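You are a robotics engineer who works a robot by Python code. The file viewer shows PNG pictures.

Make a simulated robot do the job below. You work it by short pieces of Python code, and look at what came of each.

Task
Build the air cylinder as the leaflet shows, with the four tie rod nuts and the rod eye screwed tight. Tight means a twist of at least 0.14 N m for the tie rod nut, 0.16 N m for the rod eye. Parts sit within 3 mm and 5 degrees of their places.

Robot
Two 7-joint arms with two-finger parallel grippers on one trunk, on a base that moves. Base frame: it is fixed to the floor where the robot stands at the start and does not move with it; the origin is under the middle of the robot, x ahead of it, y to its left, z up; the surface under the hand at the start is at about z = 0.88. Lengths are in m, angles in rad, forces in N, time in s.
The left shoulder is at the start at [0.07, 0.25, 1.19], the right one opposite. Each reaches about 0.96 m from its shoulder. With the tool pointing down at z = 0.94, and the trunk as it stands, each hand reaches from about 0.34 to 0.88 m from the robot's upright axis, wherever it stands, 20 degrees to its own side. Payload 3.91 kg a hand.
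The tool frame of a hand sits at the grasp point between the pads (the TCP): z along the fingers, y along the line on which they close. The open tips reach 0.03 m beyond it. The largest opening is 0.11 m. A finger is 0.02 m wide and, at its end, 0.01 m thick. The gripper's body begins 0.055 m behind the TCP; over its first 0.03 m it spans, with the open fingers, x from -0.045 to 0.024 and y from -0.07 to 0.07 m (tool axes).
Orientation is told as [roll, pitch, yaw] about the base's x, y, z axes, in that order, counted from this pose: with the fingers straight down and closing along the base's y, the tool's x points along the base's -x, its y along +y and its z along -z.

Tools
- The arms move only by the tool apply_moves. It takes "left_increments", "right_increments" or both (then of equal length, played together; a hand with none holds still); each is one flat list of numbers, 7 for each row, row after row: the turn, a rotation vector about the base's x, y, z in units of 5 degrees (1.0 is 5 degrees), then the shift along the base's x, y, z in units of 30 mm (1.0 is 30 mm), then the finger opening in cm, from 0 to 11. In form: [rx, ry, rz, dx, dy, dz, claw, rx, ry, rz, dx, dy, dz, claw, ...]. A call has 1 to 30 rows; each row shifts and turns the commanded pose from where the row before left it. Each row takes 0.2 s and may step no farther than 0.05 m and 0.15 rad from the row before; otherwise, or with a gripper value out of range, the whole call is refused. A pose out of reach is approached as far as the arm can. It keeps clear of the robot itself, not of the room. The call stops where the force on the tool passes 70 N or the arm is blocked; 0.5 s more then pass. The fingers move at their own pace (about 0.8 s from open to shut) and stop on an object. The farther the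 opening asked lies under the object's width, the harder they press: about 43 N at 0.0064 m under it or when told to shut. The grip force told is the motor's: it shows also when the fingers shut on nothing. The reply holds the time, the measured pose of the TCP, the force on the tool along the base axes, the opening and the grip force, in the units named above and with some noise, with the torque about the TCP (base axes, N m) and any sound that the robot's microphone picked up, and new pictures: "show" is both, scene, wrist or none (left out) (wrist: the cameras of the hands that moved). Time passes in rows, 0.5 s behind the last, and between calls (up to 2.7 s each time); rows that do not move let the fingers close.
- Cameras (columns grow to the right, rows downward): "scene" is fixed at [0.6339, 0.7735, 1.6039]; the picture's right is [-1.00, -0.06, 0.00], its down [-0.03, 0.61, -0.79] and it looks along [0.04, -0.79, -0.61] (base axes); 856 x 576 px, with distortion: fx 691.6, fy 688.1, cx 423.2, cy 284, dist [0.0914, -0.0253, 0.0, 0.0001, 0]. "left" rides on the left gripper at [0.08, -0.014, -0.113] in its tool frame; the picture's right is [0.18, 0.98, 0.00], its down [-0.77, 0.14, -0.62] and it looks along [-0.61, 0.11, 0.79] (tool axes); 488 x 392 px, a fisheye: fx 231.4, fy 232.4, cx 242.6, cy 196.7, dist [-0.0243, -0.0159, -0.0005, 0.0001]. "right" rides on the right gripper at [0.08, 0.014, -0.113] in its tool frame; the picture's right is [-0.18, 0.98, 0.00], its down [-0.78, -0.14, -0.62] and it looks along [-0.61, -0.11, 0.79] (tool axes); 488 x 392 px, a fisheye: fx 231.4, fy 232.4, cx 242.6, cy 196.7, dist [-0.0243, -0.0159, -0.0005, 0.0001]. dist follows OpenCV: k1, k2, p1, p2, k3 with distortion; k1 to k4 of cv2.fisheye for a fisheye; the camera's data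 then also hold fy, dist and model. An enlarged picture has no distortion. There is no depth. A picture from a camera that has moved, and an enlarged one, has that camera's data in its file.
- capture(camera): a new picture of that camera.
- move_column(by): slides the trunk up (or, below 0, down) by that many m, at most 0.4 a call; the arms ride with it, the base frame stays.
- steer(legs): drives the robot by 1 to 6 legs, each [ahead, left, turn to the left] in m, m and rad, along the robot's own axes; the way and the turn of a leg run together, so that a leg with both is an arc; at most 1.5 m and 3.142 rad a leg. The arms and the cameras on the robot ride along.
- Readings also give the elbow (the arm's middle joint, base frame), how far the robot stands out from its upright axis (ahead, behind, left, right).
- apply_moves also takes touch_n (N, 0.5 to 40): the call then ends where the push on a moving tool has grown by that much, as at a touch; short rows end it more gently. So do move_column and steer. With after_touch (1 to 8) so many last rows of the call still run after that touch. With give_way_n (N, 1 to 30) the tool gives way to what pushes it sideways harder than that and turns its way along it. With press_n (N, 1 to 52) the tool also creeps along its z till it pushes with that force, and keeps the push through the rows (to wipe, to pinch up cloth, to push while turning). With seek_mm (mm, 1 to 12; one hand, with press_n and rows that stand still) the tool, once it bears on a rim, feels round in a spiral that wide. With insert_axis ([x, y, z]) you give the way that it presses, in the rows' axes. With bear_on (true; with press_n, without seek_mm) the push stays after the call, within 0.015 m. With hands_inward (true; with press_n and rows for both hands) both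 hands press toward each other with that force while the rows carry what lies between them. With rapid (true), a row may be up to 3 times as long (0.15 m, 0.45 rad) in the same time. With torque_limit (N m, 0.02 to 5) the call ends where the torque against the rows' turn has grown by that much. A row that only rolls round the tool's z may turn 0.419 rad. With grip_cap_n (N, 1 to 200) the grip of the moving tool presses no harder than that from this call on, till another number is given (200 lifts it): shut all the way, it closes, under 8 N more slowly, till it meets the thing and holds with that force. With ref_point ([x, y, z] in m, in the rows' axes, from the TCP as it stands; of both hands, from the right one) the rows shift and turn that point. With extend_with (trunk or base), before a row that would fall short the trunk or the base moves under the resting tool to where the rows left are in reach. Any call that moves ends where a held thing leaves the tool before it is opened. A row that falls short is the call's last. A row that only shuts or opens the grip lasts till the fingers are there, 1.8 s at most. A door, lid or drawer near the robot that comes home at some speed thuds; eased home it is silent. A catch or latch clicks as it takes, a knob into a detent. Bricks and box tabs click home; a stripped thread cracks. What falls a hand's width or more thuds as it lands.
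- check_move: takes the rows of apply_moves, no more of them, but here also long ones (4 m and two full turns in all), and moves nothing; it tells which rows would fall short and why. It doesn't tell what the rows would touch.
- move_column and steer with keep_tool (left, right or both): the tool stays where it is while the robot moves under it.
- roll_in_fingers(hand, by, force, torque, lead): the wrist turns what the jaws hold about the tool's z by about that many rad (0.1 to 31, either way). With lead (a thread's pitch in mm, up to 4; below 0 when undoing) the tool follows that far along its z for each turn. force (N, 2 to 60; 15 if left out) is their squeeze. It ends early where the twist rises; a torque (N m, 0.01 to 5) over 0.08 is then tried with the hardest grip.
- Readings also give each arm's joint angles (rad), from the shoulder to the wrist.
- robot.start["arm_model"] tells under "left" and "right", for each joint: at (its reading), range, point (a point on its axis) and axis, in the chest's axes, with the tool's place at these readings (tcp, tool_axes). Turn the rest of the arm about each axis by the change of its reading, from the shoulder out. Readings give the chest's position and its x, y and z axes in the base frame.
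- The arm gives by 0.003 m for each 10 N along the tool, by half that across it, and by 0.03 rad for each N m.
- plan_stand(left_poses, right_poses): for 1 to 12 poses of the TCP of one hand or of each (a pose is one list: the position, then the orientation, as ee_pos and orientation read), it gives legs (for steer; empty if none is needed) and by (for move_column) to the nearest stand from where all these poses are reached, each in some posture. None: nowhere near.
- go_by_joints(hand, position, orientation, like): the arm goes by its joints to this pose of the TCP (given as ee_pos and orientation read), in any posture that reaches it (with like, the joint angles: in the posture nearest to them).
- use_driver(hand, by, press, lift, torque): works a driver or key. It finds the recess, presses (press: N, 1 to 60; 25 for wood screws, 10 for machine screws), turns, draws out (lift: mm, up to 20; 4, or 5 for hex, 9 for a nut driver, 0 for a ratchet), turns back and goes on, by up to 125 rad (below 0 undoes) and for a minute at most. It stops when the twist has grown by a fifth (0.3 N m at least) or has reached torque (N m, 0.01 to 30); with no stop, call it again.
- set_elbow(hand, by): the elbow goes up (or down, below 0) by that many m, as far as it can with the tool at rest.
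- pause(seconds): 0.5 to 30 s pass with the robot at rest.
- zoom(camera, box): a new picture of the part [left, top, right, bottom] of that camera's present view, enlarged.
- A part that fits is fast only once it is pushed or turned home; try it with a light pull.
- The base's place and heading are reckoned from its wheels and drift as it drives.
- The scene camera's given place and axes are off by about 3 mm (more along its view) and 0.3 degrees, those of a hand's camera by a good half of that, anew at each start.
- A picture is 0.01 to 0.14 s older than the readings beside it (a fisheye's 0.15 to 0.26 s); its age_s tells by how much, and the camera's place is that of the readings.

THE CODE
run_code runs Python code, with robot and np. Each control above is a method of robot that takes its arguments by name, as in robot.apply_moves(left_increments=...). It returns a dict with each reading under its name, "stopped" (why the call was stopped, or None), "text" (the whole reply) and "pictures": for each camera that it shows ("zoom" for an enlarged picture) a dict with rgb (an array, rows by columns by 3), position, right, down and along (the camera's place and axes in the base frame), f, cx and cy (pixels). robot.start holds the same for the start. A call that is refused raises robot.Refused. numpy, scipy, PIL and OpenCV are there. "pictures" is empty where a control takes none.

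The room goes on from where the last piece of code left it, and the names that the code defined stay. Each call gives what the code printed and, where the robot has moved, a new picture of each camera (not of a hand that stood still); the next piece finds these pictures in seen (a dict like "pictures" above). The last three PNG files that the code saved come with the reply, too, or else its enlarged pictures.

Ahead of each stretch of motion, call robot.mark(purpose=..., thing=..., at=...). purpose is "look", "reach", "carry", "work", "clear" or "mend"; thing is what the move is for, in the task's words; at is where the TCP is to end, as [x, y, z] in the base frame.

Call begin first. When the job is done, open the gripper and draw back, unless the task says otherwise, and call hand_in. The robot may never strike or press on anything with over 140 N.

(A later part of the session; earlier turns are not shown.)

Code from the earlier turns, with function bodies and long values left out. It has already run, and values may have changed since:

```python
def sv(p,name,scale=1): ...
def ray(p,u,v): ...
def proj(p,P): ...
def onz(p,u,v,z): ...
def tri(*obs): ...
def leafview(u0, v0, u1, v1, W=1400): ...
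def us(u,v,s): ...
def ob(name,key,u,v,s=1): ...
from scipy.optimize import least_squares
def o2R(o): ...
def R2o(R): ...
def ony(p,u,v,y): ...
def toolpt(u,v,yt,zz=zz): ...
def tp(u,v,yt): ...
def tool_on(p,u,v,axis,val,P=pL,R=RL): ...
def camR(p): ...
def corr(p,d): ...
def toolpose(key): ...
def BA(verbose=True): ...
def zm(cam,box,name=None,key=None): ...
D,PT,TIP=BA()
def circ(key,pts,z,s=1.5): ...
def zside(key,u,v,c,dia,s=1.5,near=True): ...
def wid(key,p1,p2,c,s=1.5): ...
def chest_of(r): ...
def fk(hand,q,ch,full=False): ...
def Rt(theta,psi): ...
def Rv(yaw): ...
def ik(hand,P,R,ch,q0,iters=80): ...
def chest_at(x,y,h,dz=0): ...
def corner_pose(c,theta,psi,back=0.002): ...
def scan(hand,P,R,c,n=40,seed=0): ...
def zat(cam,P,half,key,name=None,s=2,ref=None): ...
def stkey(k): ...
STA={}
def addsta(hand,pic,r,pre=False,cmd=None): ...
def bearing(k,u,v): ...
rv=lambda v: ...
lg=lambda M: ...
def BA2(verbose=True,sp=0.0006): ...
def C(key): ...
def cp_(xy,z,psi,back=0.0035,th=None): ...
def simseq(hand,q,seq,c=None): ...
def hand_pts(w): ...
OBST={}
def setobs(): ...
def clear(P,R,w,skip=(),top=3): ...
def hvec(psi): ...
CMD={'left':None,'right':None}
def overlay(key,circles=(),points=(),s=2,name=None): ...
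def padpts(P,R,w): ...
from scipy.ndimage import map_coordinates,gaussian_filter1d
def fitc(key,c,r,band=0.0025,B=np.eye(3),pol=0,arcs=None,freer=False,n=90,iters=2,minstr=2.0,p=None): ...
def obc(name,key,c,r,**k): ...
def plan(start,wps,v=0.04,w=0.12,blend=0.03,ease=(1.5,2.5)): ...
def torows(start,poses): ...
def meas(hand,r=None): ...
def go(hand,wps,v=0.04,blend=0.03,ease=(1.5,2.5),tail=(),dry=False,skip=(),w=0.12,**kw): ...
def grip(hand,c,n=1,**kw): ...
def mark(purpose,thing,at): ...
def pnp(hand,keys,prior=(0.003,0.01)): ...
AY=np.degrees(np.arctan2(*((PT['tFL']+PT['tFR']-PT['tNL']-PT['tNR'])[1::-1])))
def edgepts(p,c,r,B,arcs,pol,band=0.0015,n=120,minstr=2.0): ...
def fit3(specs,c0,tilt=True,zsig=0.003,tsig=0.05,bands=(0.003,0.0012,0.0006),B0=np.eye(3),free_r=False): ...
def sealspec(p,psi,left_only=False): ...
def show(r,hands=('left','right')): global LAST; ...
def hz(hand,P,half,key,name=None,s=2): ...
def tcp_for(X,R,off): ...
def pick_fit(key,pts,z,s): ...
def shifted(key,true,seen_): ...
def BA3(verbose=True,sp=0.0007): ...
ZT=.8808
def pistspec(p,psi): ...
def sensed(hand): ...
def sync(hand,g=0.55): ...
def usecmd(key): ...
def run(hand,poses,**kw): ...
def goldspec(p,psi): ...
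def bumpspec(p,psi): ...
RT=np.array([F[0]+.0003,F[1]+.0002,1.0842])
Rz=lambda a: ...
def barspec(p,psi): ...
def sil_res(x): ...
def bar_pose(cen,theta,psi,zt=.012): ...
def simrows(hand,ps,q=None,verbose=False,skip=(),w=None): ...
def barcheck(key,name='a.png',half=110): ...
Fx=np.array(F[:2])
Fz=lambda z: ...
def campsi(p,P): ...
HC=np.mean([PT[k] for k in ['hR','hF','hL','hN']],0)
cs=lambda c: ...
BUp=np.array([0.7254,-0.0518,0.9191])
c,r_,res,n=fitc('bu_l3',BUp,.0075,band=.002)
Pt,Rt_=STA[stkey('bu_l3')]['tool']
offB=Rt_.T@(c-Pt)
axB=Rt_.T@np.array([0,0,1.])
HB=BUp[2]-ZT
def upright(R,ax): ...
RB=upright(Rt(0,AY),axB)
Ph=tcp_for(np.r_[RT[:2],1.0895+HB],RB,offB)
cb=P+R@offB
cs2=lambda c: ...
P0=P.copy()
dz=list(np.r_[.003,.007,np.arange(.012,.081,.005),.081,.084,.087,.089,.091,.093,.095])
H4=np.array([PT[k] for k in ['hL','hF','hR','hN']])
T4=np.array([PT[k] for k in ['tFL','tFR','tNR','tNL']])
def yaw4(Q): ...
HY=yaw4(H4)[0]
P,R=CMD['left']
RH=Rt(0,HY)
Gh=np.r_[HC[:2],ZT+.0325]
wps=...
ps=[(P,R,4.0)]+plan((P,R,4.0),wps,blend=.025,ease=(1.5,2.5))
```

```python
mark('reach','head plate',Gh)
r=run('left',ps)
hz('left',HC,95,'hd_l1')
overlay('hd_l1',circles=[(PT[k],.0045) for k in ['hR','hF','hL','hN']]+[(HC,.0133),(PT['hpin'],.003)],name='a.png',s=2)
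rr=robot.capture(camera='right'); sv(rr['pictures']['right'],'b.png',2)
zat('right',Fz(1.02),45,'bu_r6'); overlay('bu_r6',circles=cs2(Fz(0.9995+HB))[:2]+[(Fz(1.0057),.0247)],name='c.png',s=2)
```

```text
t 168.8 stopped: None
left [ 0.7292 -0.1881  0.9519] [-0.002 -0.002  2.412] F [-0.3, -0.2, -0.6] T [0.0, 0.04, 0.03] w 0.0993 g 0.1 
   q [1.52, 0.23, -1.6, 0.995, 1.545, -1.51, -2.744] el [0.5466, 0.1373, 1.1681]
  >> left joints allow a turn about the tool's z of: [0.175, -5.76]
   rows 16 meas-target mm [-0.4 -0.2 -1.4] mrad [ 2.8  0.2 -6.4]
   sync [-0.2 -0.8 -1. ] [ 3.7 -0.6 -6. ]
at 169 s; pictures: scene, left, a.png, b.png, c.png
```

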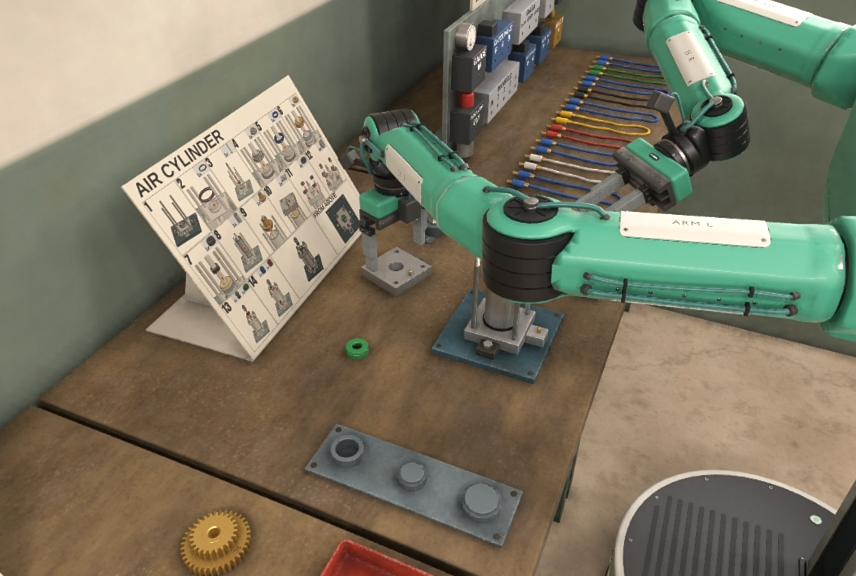

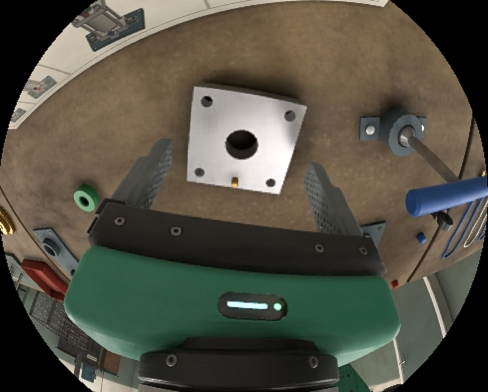

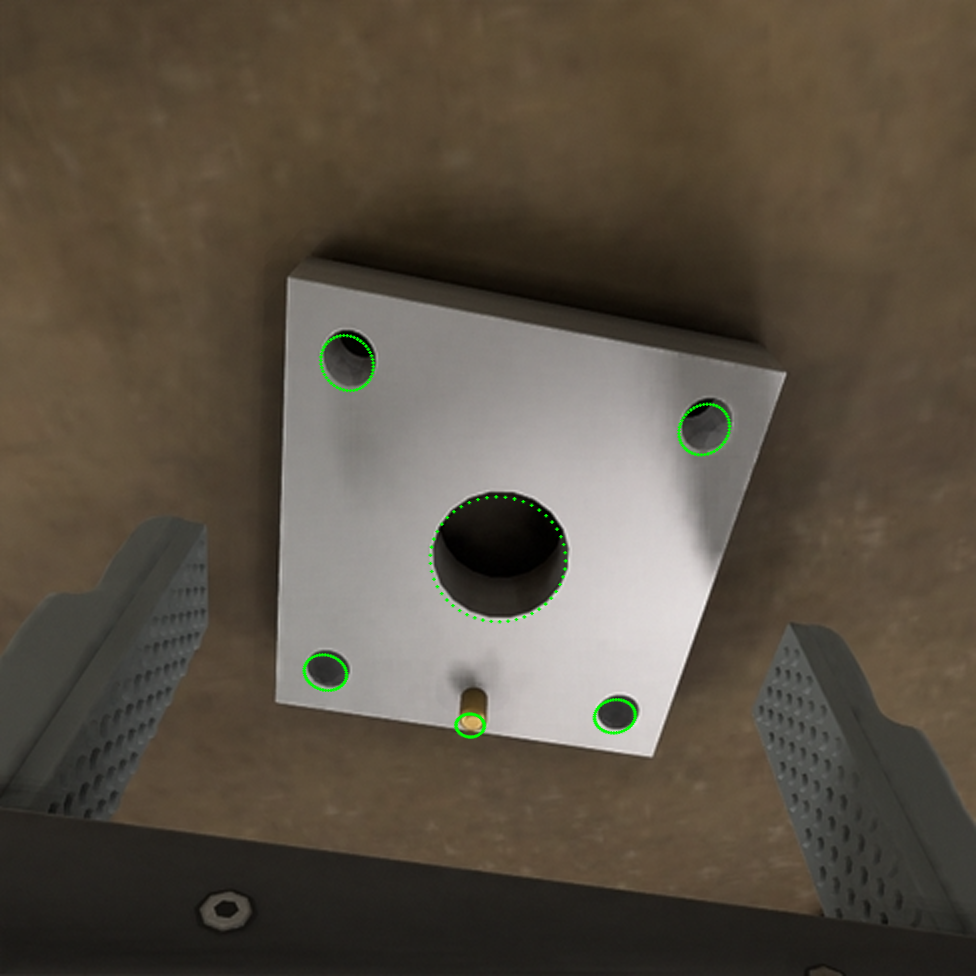

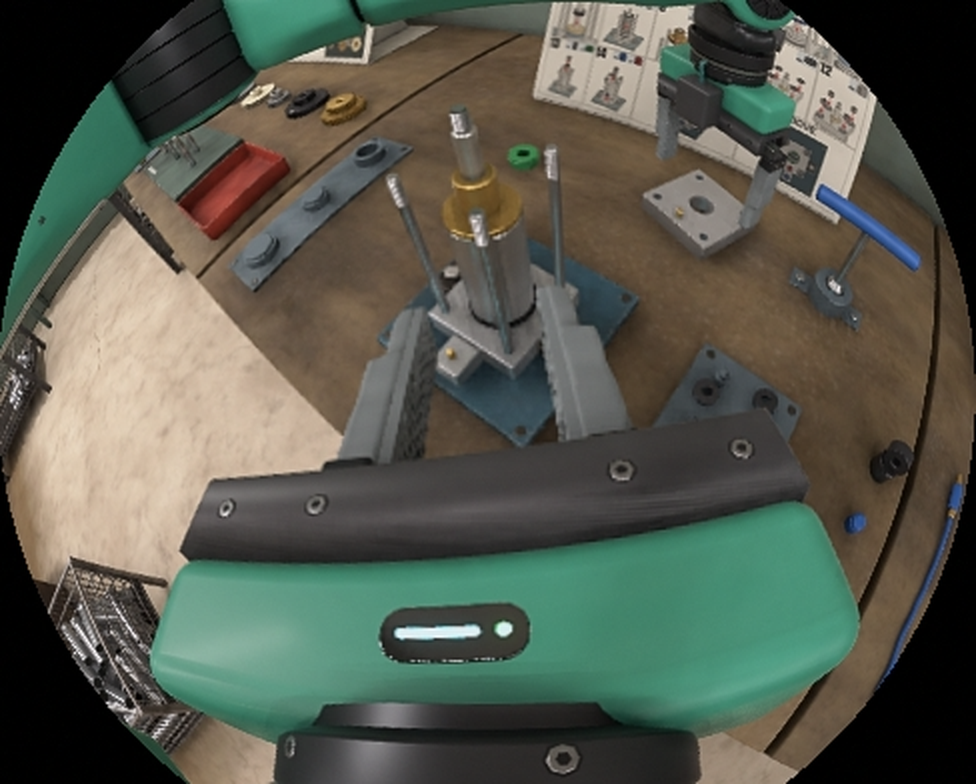

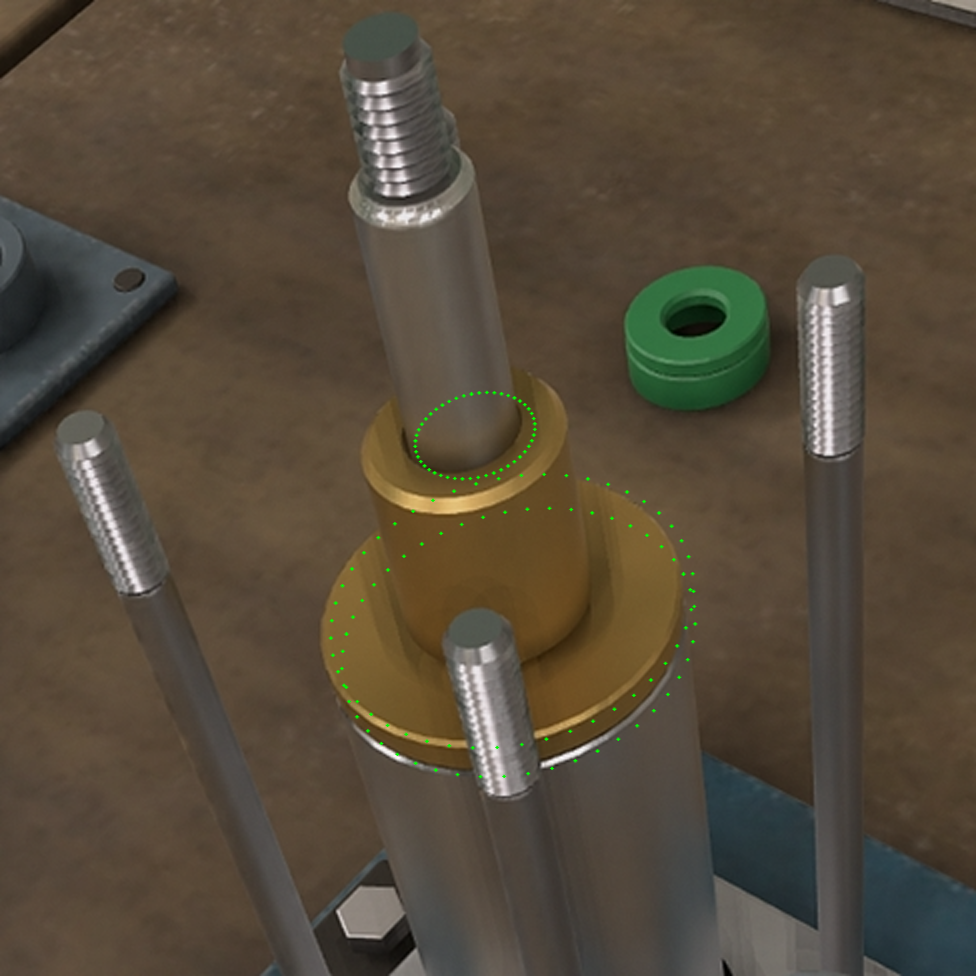

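```python
zat('right',Fz(1.005),28,'bu_r7'); overlay('bu_r7',circles=[(Fz(1.0057),.0247)],name='a.png',s=2)
zat('right',Fz(1.07),28,'bu_r8'); overlay('bu_r8',circles=[(Fz(1.068),.007),(RT,.004)],name='b.png',s=2)
zat('scene',Fz(.93),30,'bu_s8'); overlay('bu_s8',circles=[(Fz(.9165),.0247)],name='c.png',s=1.3)
```

```text
at 169 s; pictures: a.png, b.png, c.png
```

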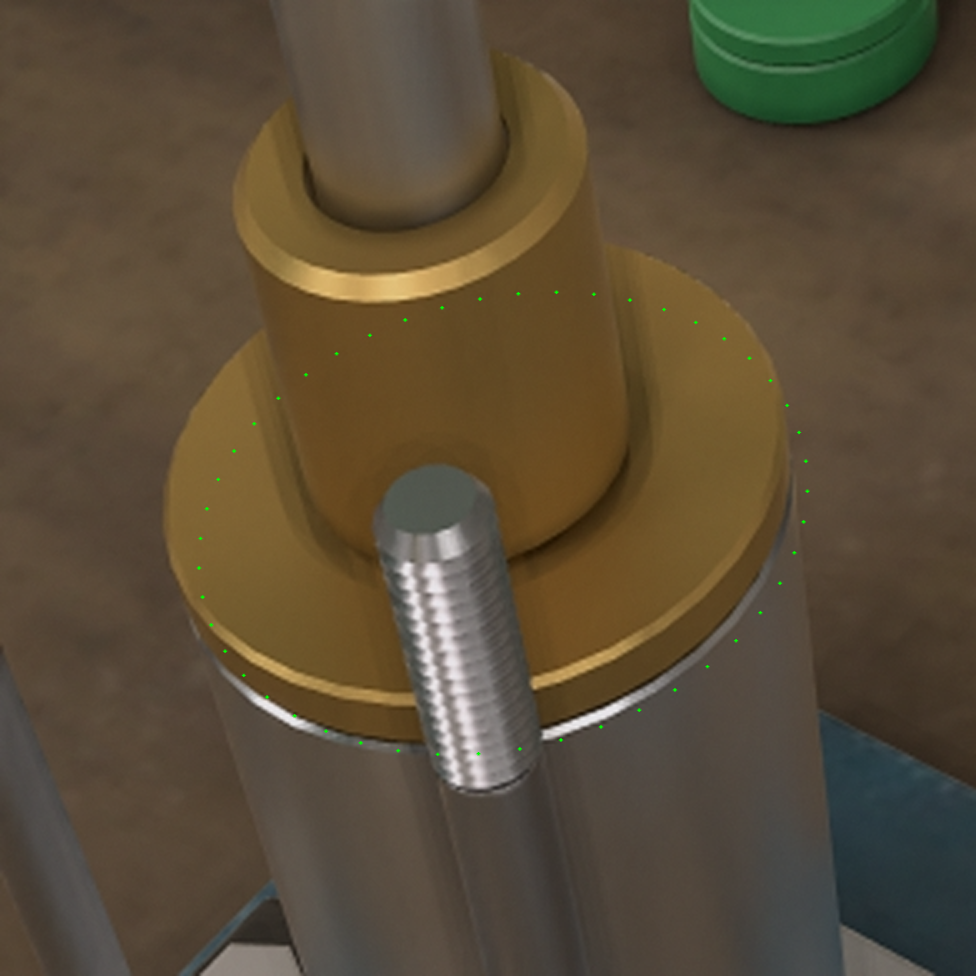

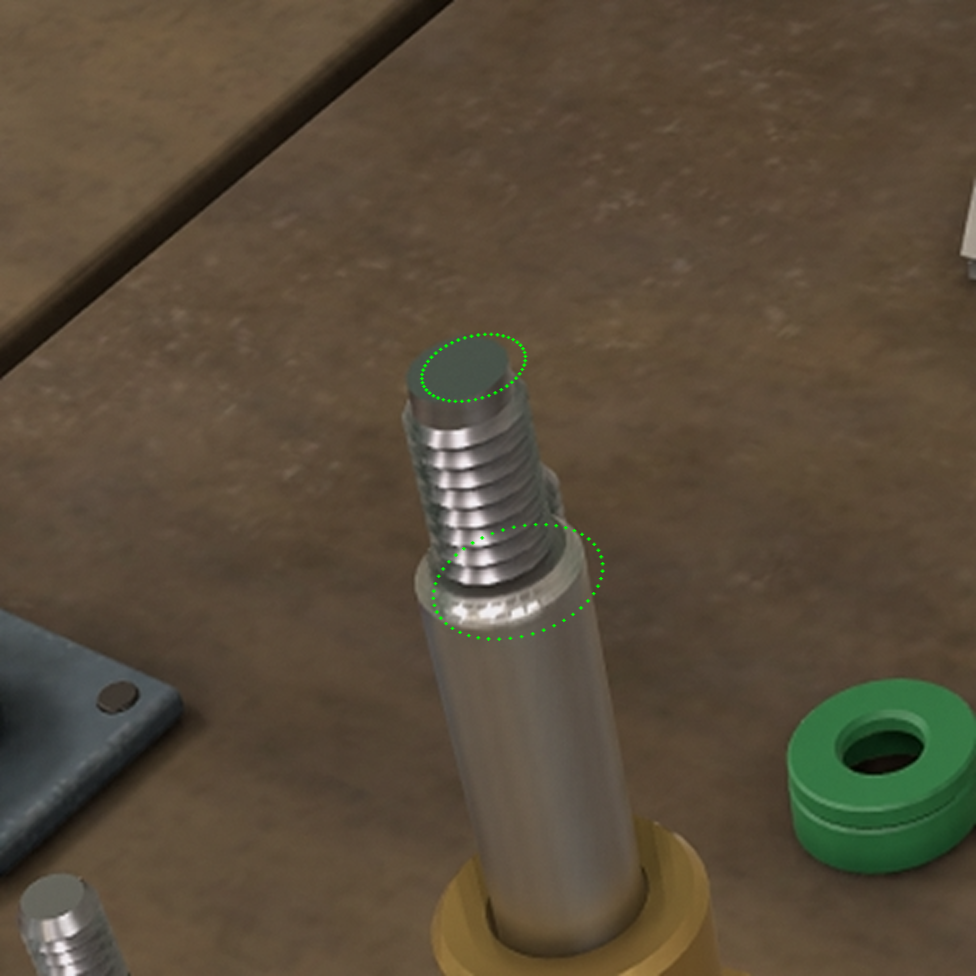

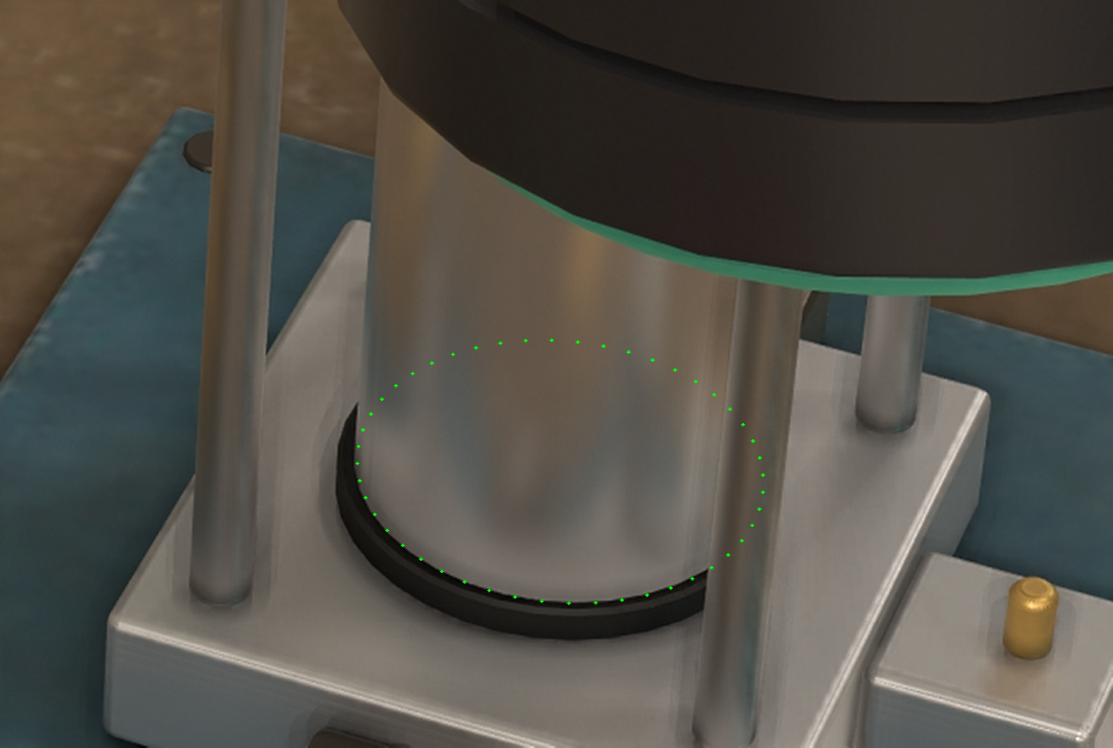

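```python
def headfit(key,H0,Hc0,p=None):
    out=[]
    for h in H0:
        c,r_,res,n=fitc(key,h,.0045,band=.0015,n=120,p=p); out.append(c); print(np.round((c-h)*1e3,2),round(r_*1e3,2),res,n)
    c,r_,res,n=fitc(key,Hc0,.0133,band=.0015,p=p); print('centre',np.round((c-Hc0)*1e3,2),round(r_*1e3,2),res,n)
    out=np.array(out); print(out.mean(0),yaw4(out)); return out,c
Hf,Hcf=headfit('hd_l1',H4,HC)
HY=yaw4(Hf)[0]; RH=Rt(0,HY); Gh=np.r_[(Hf.mean(0)[:2]+Hcf[:2])/2,ZT+.033]
mark('reach','head plate',Gh)
ps=plan((*CMD['left'],10),[(Gh+[0,0,.02],RH,9.8,.015),(Gh,RH,9.4,.01)],ease=(1,2.5))+[(Gh,RH,6),(Gh,RH,0),(Gh,RH,0)]
r=run('left',ps,grip_cap_n=200)
hz('left',HC,95,'hd_l2')
overlay('hd_l2',circles=[(h,.0045) for h in Hf]+[(Hcf,.0133)],name='a.png',s=2)
```

```text
[ 0.41 -0.85  0.  ] 4.45 0.05000000000000038 120
[ 0.59 -0.79  0.  ] 4.49 0.05000000000000038 120
[ 0.59 -1.12  0.  ] 4.54 0.053016190988513935 120
[ 0.49 -1.17  0.  ] 4.53 0.06214600597547531 120
centre [ 0.55 -0.95  0.  ] 13.27 0.05000000000000013 90
[ 0.7301 -0.1889  0.8978] (np.float64(-41.30780941775612), array([0.045 , 0.045 , 0.0451, 0.0449]))
t 171.1 stopped: None
left [ 0.7296 -0.1871  0.9136] [0.006 0.003 2.421] F [0.6, -0.4, 0.4] T [0.0, 0.11, 0.01] w 0.0855 g 43.2 
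   q [1.464, 0.227, -1.6, 0.976, 1.515, -1.461, -2.749] el [0.5445, 0.1374, 1.1481]
  >> left joints allow a turn about the tool's z of: [0.175, -5.76]
   rows 8 meas-target mm [-0.6  1.8 -0.2] mrad [-6.5  1.7  0.4]
   sync [-0.1  1.3  0.3] [-5.4  1.6  0.1]
at 171 s; pictures: scene, left, a.png
```

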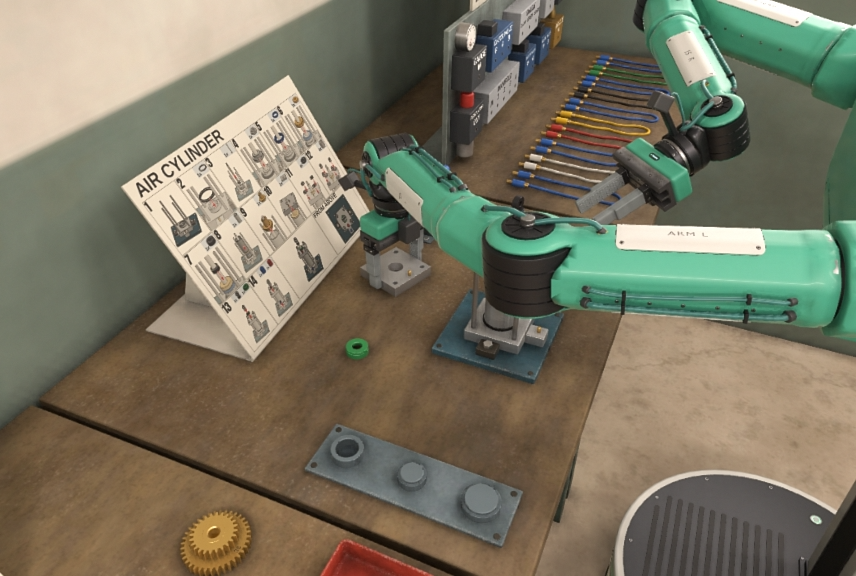

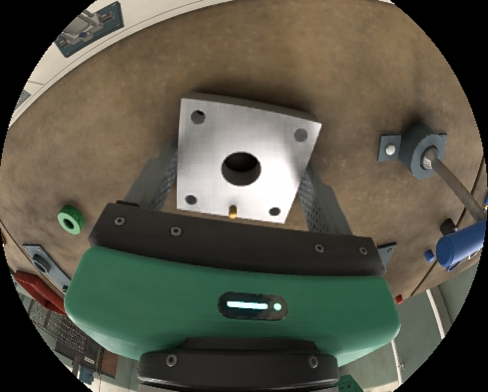

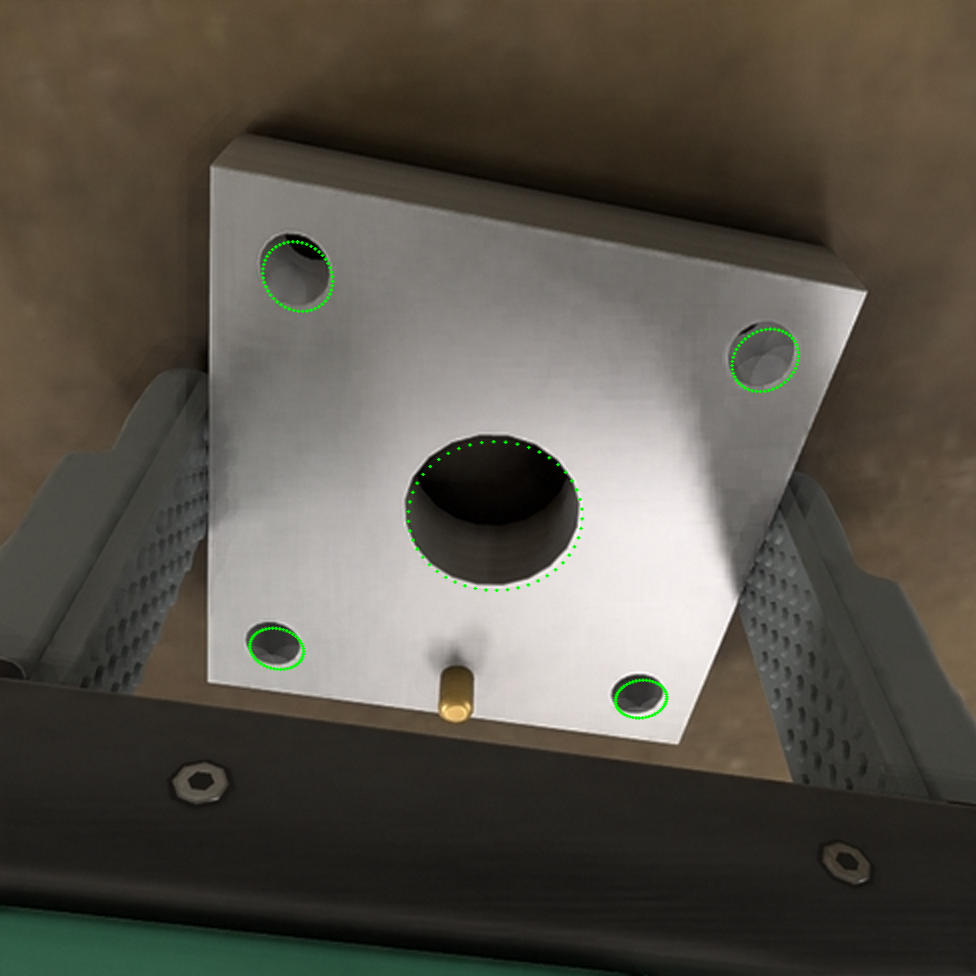

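```python
def fitbody(pics,circs,c0,B0,bands=(.002,.001,.0005),sig=(1,1,.003,.03,.03,1),verbose=True):
    "circs: (local centre, radius, arcs, pol); 6-dof fit in pictures"
    x=np.zeros(6)
    for band in bands:
        B=rv(x[3:])@B0; c=c0+x[:3]; data=[]
        for p in pics:
            for lc,r_,arcs,pol in circs:
                q=edgepts(p,c+B@lc,r_,B,arcs,pol,band,n=90)
                if len(q): data.append((np.array(p['position']),np.array([ray(p,u,v)[1] for u,v in q]).reshape(-1,3),np.array(lc),r_))
        def res(x):
            B=rv(x[3:])@B0; n=B[:,2]; out=[]
            for o,d,lc,r_ in data:
                cc=c0+x[:3]+B@lc; X=o+d*(((cc-o)@n)/(d@n))[:,None]; out+=list((np.linalg.norm(X-cc,axis=1)-r_)/1.5e-4)
            return np.r_[out,x/np.array(sig)]
        s=least_squares(res,x,loss='cauchy',x_scale=[1e-3]*3+[1e-2]*3); x=s.x
    if verbose: print('fitbody shift mm',np.round(x[:3]*1e3,2),'rot mrad',np.round(x[3:]*1e3,1),'res',round(np.median(np.abs(s.fun[:-6]))*.15,3))
    return c0+x[:3],rv(x[3:])@B0
a=.0451/np.sqrt(2); full=[(0,359)]
HL=[np.array([a,a,0]),np.array([a,-a,0]),np.array([-a,-a,0]),np.array([-a,a,0])]
HCIRC=[(h,.0045,full,1) for h in HL]+[(np.zeros(3),.0133,full,1)]
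c1,B1=fitbody([C('hd_l1')],HCIRC,np.r_[Gh[:2],.8978],Rz(HY))
c2,B2=fitbody([C('hd_l2')],HCIRC,np.r_[Gh[:2],.8978],Rz(HY))
Pt,Rt_=STA[stkey('hd_l2')]['tool']
offH=Rt_.T@(c2-Pt); BH=Rt_.T@B2; print(offH*1e3,BH)
```

```text
fitbody shift mm [-0.1   0.08 -0.28] rot mrad [-4.7  1.5  1.4] res 0.06
fitbody shift mm [ 0.73  0.17 -0.92] rot mrad [ 1.2 -0.8 -2. ] res 0.06
[ 0.9236 -0.1439 17.0868] [[ 1.      0.002   0.0015]
 [ 0.002  -1.      0.0043]
 [ 0.0015 -0.0043 -1.    ]]
at 171 s; pictures: none, as the robot has not moved
```

```python
FC=T4.mean(0); FY=yaw4(T4)[0]
RH2=Rz(FY)@BH.T
P,R=CMD['left']
Pov=tcp_for([FC[0],FC[1],1.094+.017],RH2,offH)
wps=[(P+[0,0,.05],R,0,.012),(np.array([.70,-.16,1.07]),Rt(0,-36),0,.017),(np.array([.63,-.10,1.133]),Rt(0,-28),0,.017),(Pov,RH2,0,.013)]
ps=plan((P,R,0),wps,blend=.03,ease=(3,3)); q=simrows('left',ps,w=.086)
mark('carry','head plate',Pov-[0,0,.083])
r=run('left',ps)
def headnow(key,name=None,half=100):
    P,R=CMD['left']; c=P+R@offH; hz('left',c,half,key); Pt,Rt_=STA[stkey(key)]['tool']
    c,B=fitbody([C(key)],HCIRC,Pt+Rt_@offH,Rt_@BH,bands=(.003,.001,.0005))
    return c,B
c3,B3=headnow('hd_l3')
overlay('hd_l3',circles=[(c3+B3@h,.0045,B3) for h in HL]+[(t,.0028) for t in T4],name='a.png',s=2)
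```

```text
rows 28 max err 0.0002 max step 0.05 min|j6| 1.47 arm (21, 'rod', 0) hand ((4.8, 'tips', 'table'), 0) end [ 1.75  0.7  -1.45  1.88  1.78 -1.75 -1.95] [0.54 0.33 1.25]
t 176.9 stopped: None
left [ 0.557  -0.0364  1.1301] [ 0.006 -0.004  2.763] F [-1.0, -0.2, -2.8] T [0.01, 0.0, 0.03] w 0.0855 g 42.9 
   q [1.752, 0.703, -1.449, 1.883, 1.78, -1.751, -1.951] el [0.533, 0.3303, 1.2504]
  >> left joints allow a turn about the tool's z of: [1.047, -5.061]
   rows 28 meas-target mm [-0.9  1.4  2. ] mrad [ 0.4  5.7 -6.2]
   sync [-0.8  0.3  2.4] [ 0.9  5.1 -5.4]
fitbody shift mm [ 0.02  0.   -0.02] rot mrad [ 0.7  0.1 -0.4] res 0.059
at 177 s; pictures: scene, left, a.png
```

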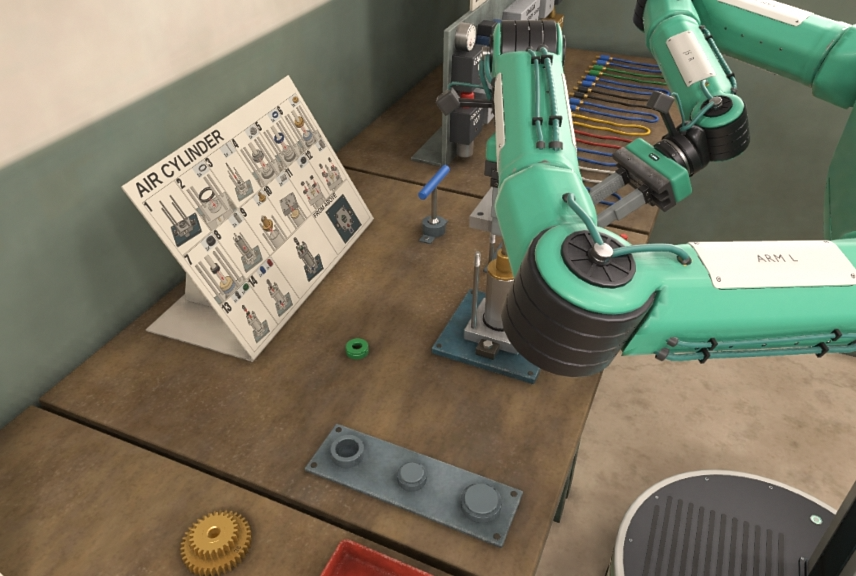

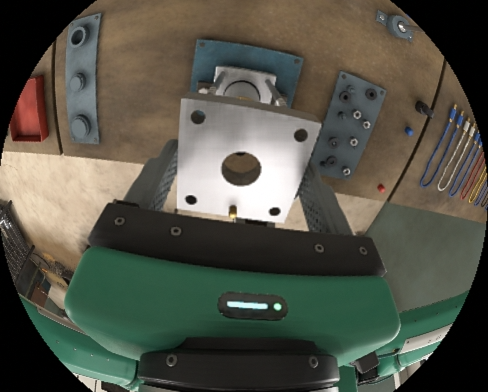

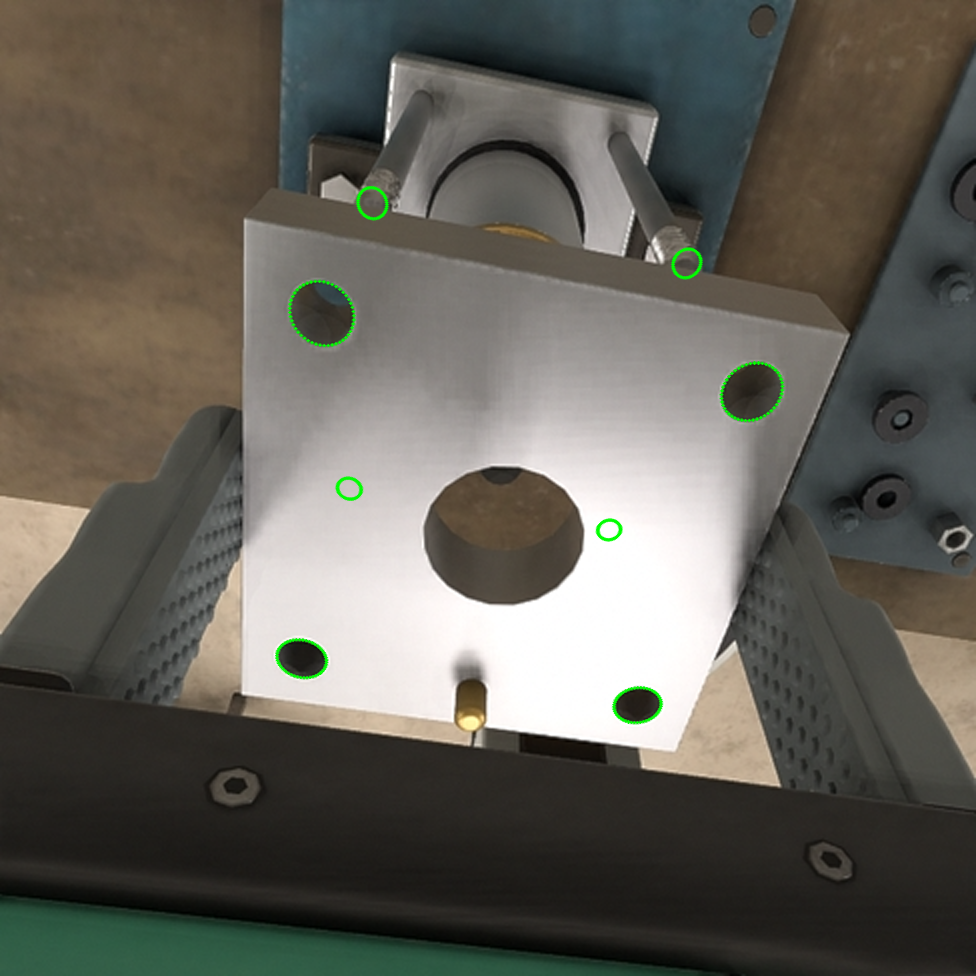

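```python
zat('right',Fz(1.075),85,'hd_r3'); 
overlay('hd_r3',circles=[(c3+B3@h,.0045,B3) for h in HL]+[(t,.0028) for t in T4]+[(c3,.0133,B3)],name='a.png',s=2)
print(c3-FC, np.degrees(lg(B3@Rz(FY).T)))
```

```text
[-0.0005  0.0002  0.0635] [ 0.0679  0.1651 -0.1936]
at 177 s; pictures: a.png
```

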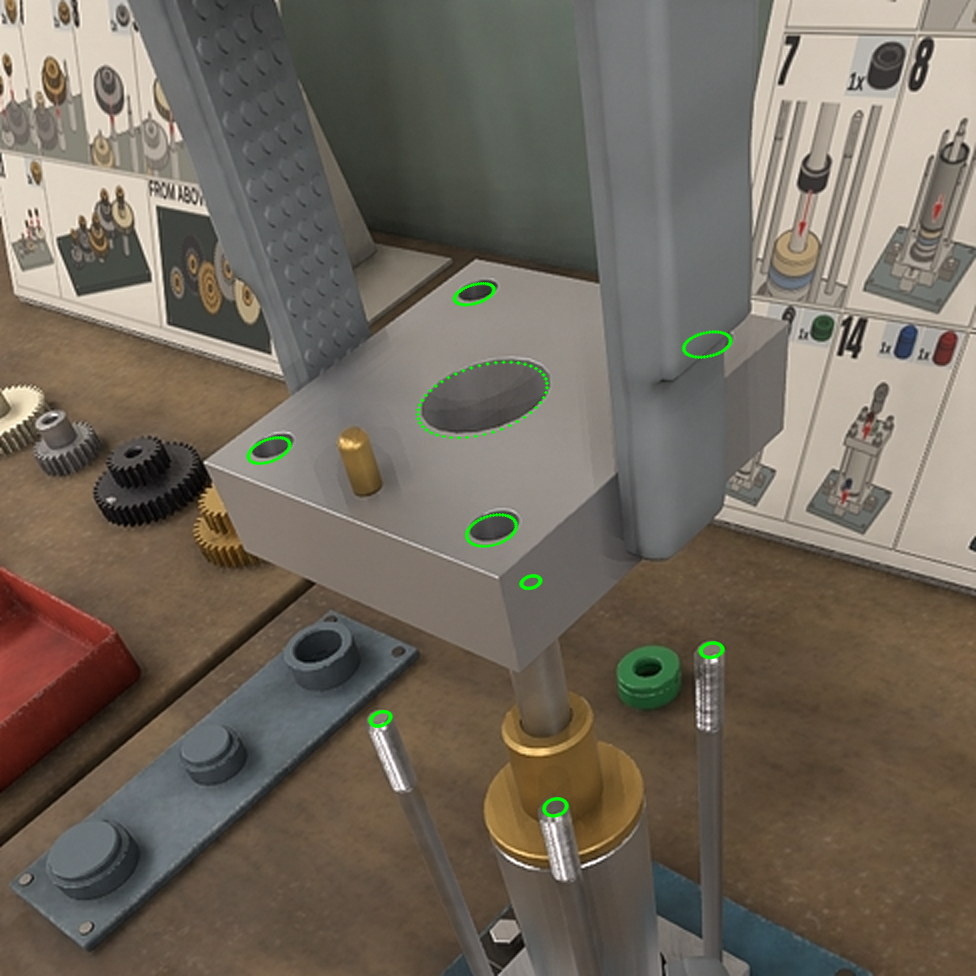

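```python
P,R=CMD['left']; P0=P.copy()
dxy=FC[:2]-c3[:2]; Rn=rv(-lg(B3@Rz(FY).T))@R
mark('carry','head plate',P+[0,0,-.084])
dz=list(np.r_[.003,.008,.013,.018,.023,.028,.033,.038,.042,.045,.048,.051,.055,.060,.065,.070,.074,.078,.081,.083,.085,.087,.089])
r=run('left',[(P+np.r_[dxy,-d],Rn,0) for d in dz],touch_n=10)
print('down',(meas('left')[0]-P0)*1e3)
zat('right',Fz(1.02),65,'hd_r4'); 
overlay('hd_r4',circles=[(Fz(1.0282)+Rz(FY)@h,.0045) for h in HL]+[(t,.0028) for t in T4],name='a.png',s=2)
```

```text
t 180.0 stopped: stopped in row 13 (left hand): the force on the tool changed by as much as was asked; the commanded pose now lies on the row's line, as far along as the tool got
left [ 0.558  -0.0369  1.0843] [0.006 0.01  2.771] F [-0.7, -2.8, -1.3] T [-0.04, -0.01, -0.02] w 0.0855 g 43.3 
   q [1.686, 0.723, -1.487, 1.923, 1.696, -1.677, -1.937] el [0.5309, 0.3351, 1.2314]
  >> left joints allow a turn about the tool's z of: [1.047, -4.887]
   rows 23 meas-target mm [ 0.1  1.  43.9] mrad [-4.  -7.3  1.3]
   sync [ 1.2  0.4 -0.1] [-4.3 -7.2  3.1]
down [  0.5746   0.7654 -45.0789]
at 180 s; pictures: scene, left, a.png
```

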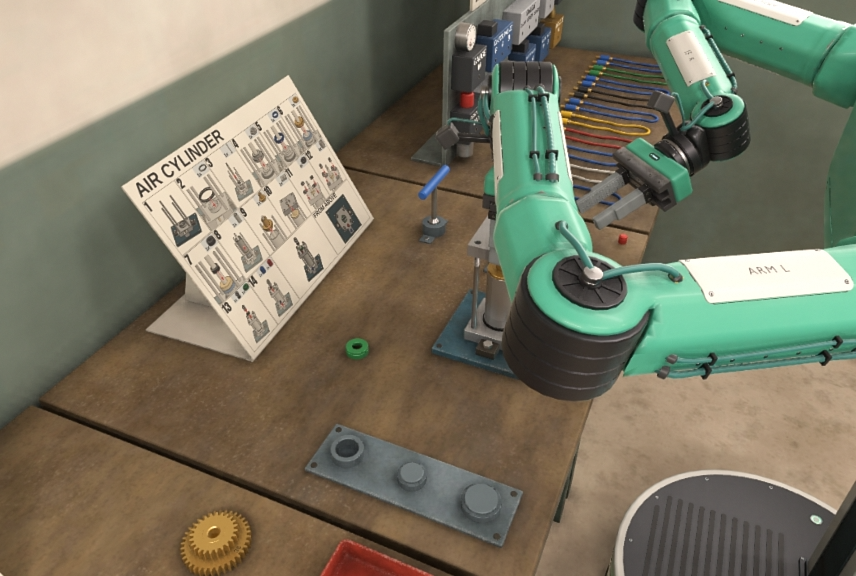

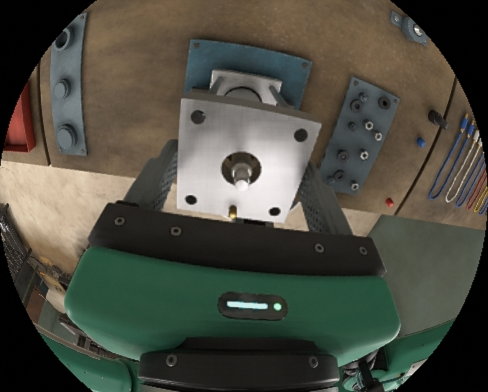

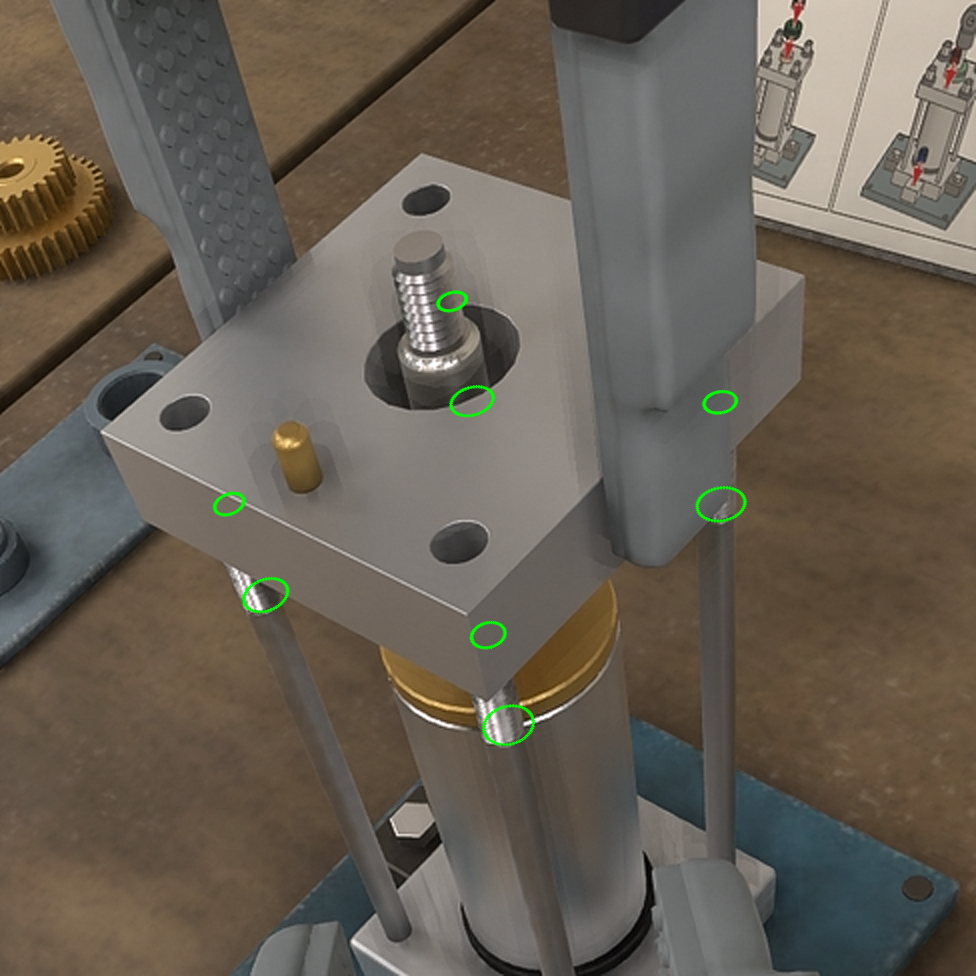

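```python
c4,B4=headnow('hd_l4',half=110)
print('left cam',c4-FC,np.degrees(lg(B4@Rz(FY).T)))
capc=[Fz(.9115)+Rz(FY)@np.array([sx*.0427,sy*.0427,0]) for sx in (1,-1) for sy in (1,-1)]
overlay('hd_l4',circles=[(np.r_[t[:2],.9115],.0037) for t in T4]+[(RT,.004),(Fz(.9165),.0247),(Fz(1.038),.013)],points=capc,name='a.png',s=2)
def rodoff(p,xy,zs,r0,band=.003):
    "lateral offset (mm, to the picture's right) of an upright rod's outline"
    im=p['rgb'].astype(float); d=np.r_[xy[:2],0]-np.r_[p['position'][:2],0]; d/=np.linalg.norm(d); l=np.array([d[1],-d[0],0])
    t=np.arange(-r0-band,r0+band,.00004); G=0
    for z in zs:
        q=proj(p,np.r_[xy[:2],z]+t[:,None]*l); V=np.stack([map_coordinates(im[...,k],[q[:,1],q[:,0]],order=1,mode='nearest') for k in range(3)],-1)
        G=G+np.linalg.norm(gaussian_filter1d(V,3,axis=0,order=1),axis=1)
    best=max(((G[i]*G[j],i,j) for i in range(len(t)) for j in range(i+int((2*r0-.0006)/.00004),min(len(t),i+int((2*r0+.0006)/.00004)))))
    return round((t[best[1]]+t[best[2]])/2*1e3,2),round((t[best[2]]-t[best[1]])*1e3,2),np.round(l[:2],2)
p=C('hd_r4')
for k,zs in [('tNL',np.linspace(.98,1.02,20)),('tNR',np.linspace(.99,1.015,20)),('tFR',np.linspace(.98,1.02,20))]: print(k,rodoff(p,PT[k],zs,.0036))
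c5,B5=fitbody([p],[HCIRC[0],HCIRC[2],HCIRC[3],(np.zeros(3),.0133,[(100,290)],1)],c4,B4,sig=(1,1,.0003,.004,.004,1)); print('right cam',c5-FC,np.degrees(lg(B5@Rz(FY).T)))
overlay('hd_r4',circles=[(c5+B5@h,.0045,B5) for h in HL]+[(c5,.0133,B5)]+[(np.r_[t[:2],z],.0036) for t in T4 for z in (1.0275,.99)]+[(RT,.004)],name='b.png',s=2)
```

```text
fitbody shift mm [ 0.03  0.02 -0.03] rot mrad [-0.1  1.4 -0.1] res 0.058
left cam [0.0008 0.0002 0.0183] [-0.1788 -0.1494  0.1163]
tNL (np.float64(-0.92), np.float64(7.28), array([ 0.63, -0.78]))
tNR (np.float64(-1.26), np.float64(7.16), array([ 0.47, -0.88]))
tFR (np.float64(-1.16), np.float64(7.12), array([ 0.26, -0.97]))
fitbody shift mm [-0.86  1.25 -0.38] rot mrad [-1.9 -0.8 -3.4] res 0.06
right cam [-0.0001  0.0014  0.018 ] [-0.289  -0.197  -0.0758]
at 180 s; pictures: a.png, b.png
```

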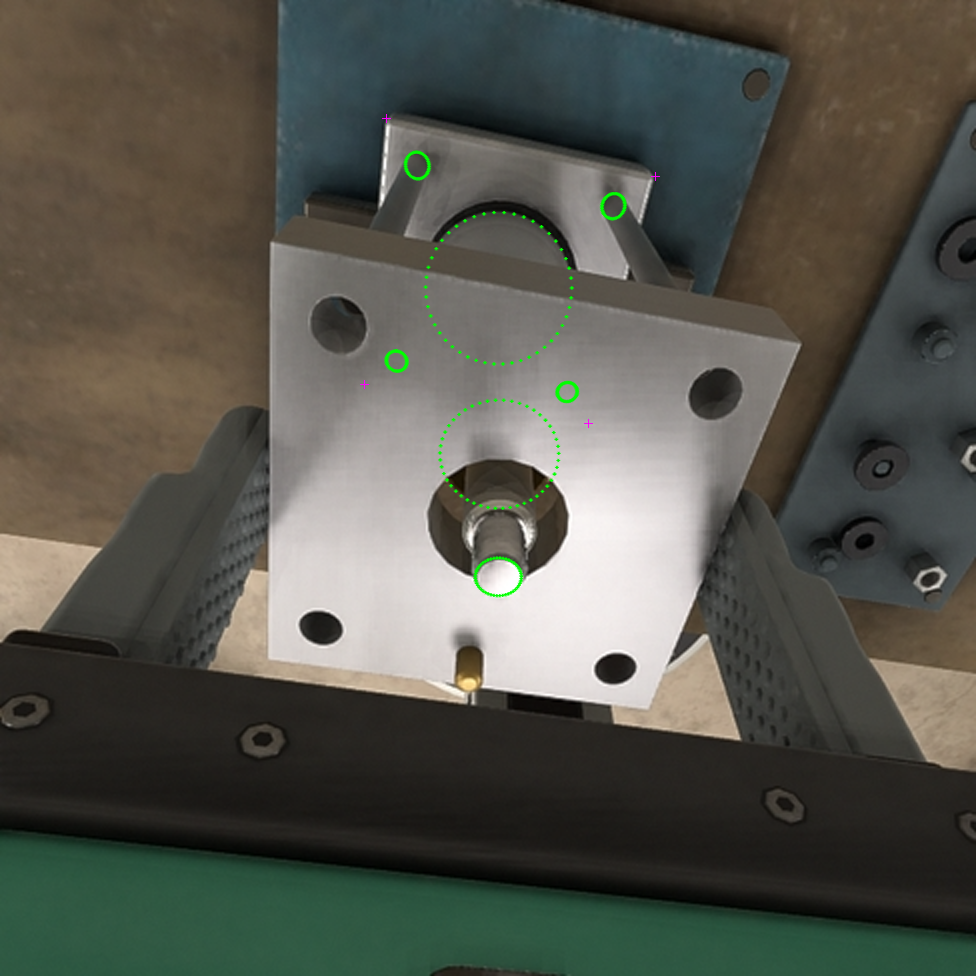

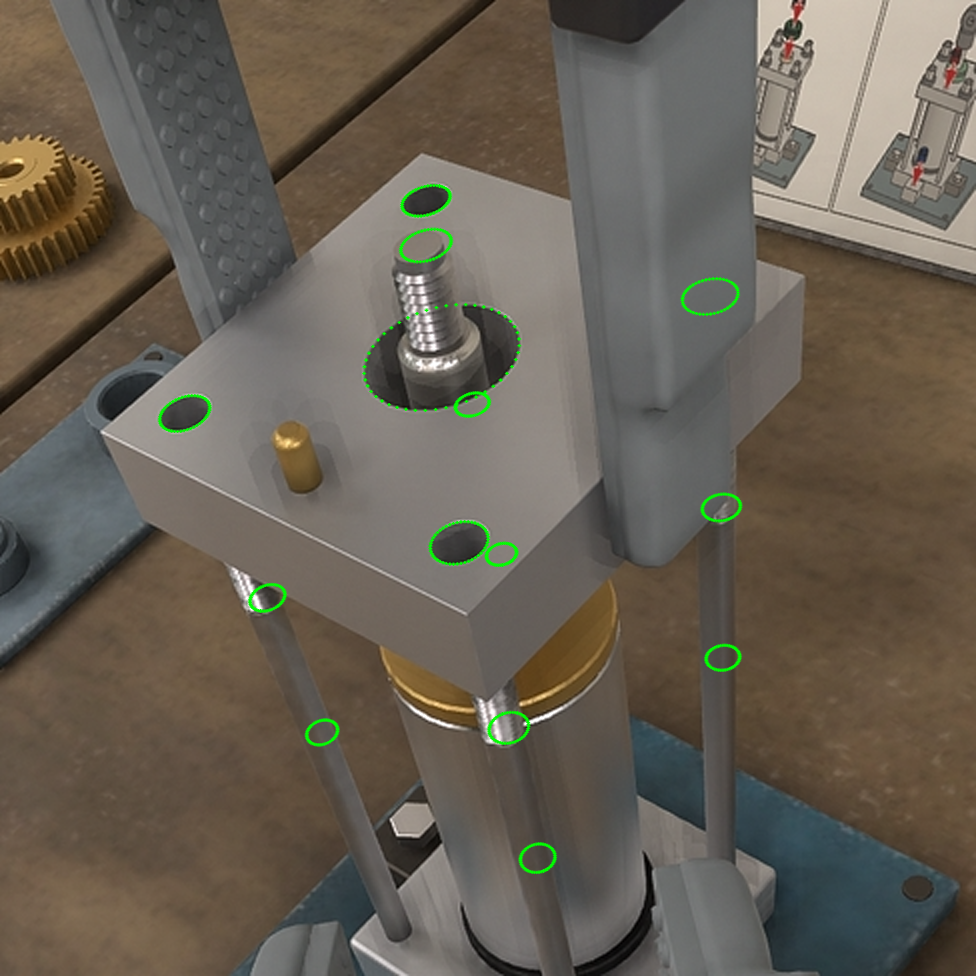

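```python
hz('left',RT,30,'hd_l5'); c,r_,res,n=fitc('hd_l5',RT,.004,band=.001); print('rod top',(c-RT)*1e3,r_,res)
hz('left',Fz(.93)+.035*np.r_[hvec(FY)[:2],0],40,'hd_l6'); p=C('hd_l6')
for k in ['tFL','tFR']: print(k,rodoff(p,PT[k],np.linspace(.92,.96,20),.0036))
P,R=CMD['left']; P0=P.copy()
Rn=rv(-lg(B4@Rz(FY).T)*np.array([1,1,.5]))@R
dxy=np.array([-.0007,-.0003])
mark('carry','head plate',P+[0,0,-.039])
dz=[-.0015,-.0015,0,.002,.004,.007,.011,.016,.021,.026,.030,.034,.037,.039,.041,.043]
r=run('left',[(P+np.r_[dxy*(1 if i else .5),-d],Rn,0) for i,d in enumerate(dz)],touch_n=10)
print('down',(meas('left')[0]-P0)*1e3)
zat('right',Fz(1.02),65,'hd_r5'); 
overlay('hd_r5',circles=[(Fz(1.0282)+Rz(FY)@h,.0045) for h in HL]+[(t,.0028) for t in T4],name='a.png',s=2)
```

```text
rod top [-0.5406 -0.2358  0.    ] 0.003954530430476625 0.0499999999999996
tFL (np.float64(-0.04), np.float64(7.52), array([0.66, 0.75]))
tFR (np.float64(-0.14), np.float64(7.56), array([-0.4 ,  0.92]))
t 183.9 stopped: stopped in row 16 (left hand): the force on the tool changed by as much as was asked; the commanded pose now lies on the row's line, as far along as the tool got
left [ 0.5571 -0.0373  1.0463] [0.005 0.003 2.775] F [0.2, -0.1, -3.2] T [-0.04, 0.03, -0.05] w 0.0855 g 43.1 
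   q [1.625, 0.726, -1.51, 1.937, 1.637, -1.639, -1.934] el [0.5353, 0.3328, 1.2112]
  >> left joints allow a turn about the tool's z of: [1.047, -4.887]
   rows 16 meas-target mm [-0.8  0.6  5.1] mrad [-1.3  0.2  4.7]
   sync [ 0.2 -0.6  0.5] [-1.6  0.4  3.2]
down [ -1.4567   0.3328 -37.9494]
at 184 s; pictures: scene, left, a.png
```

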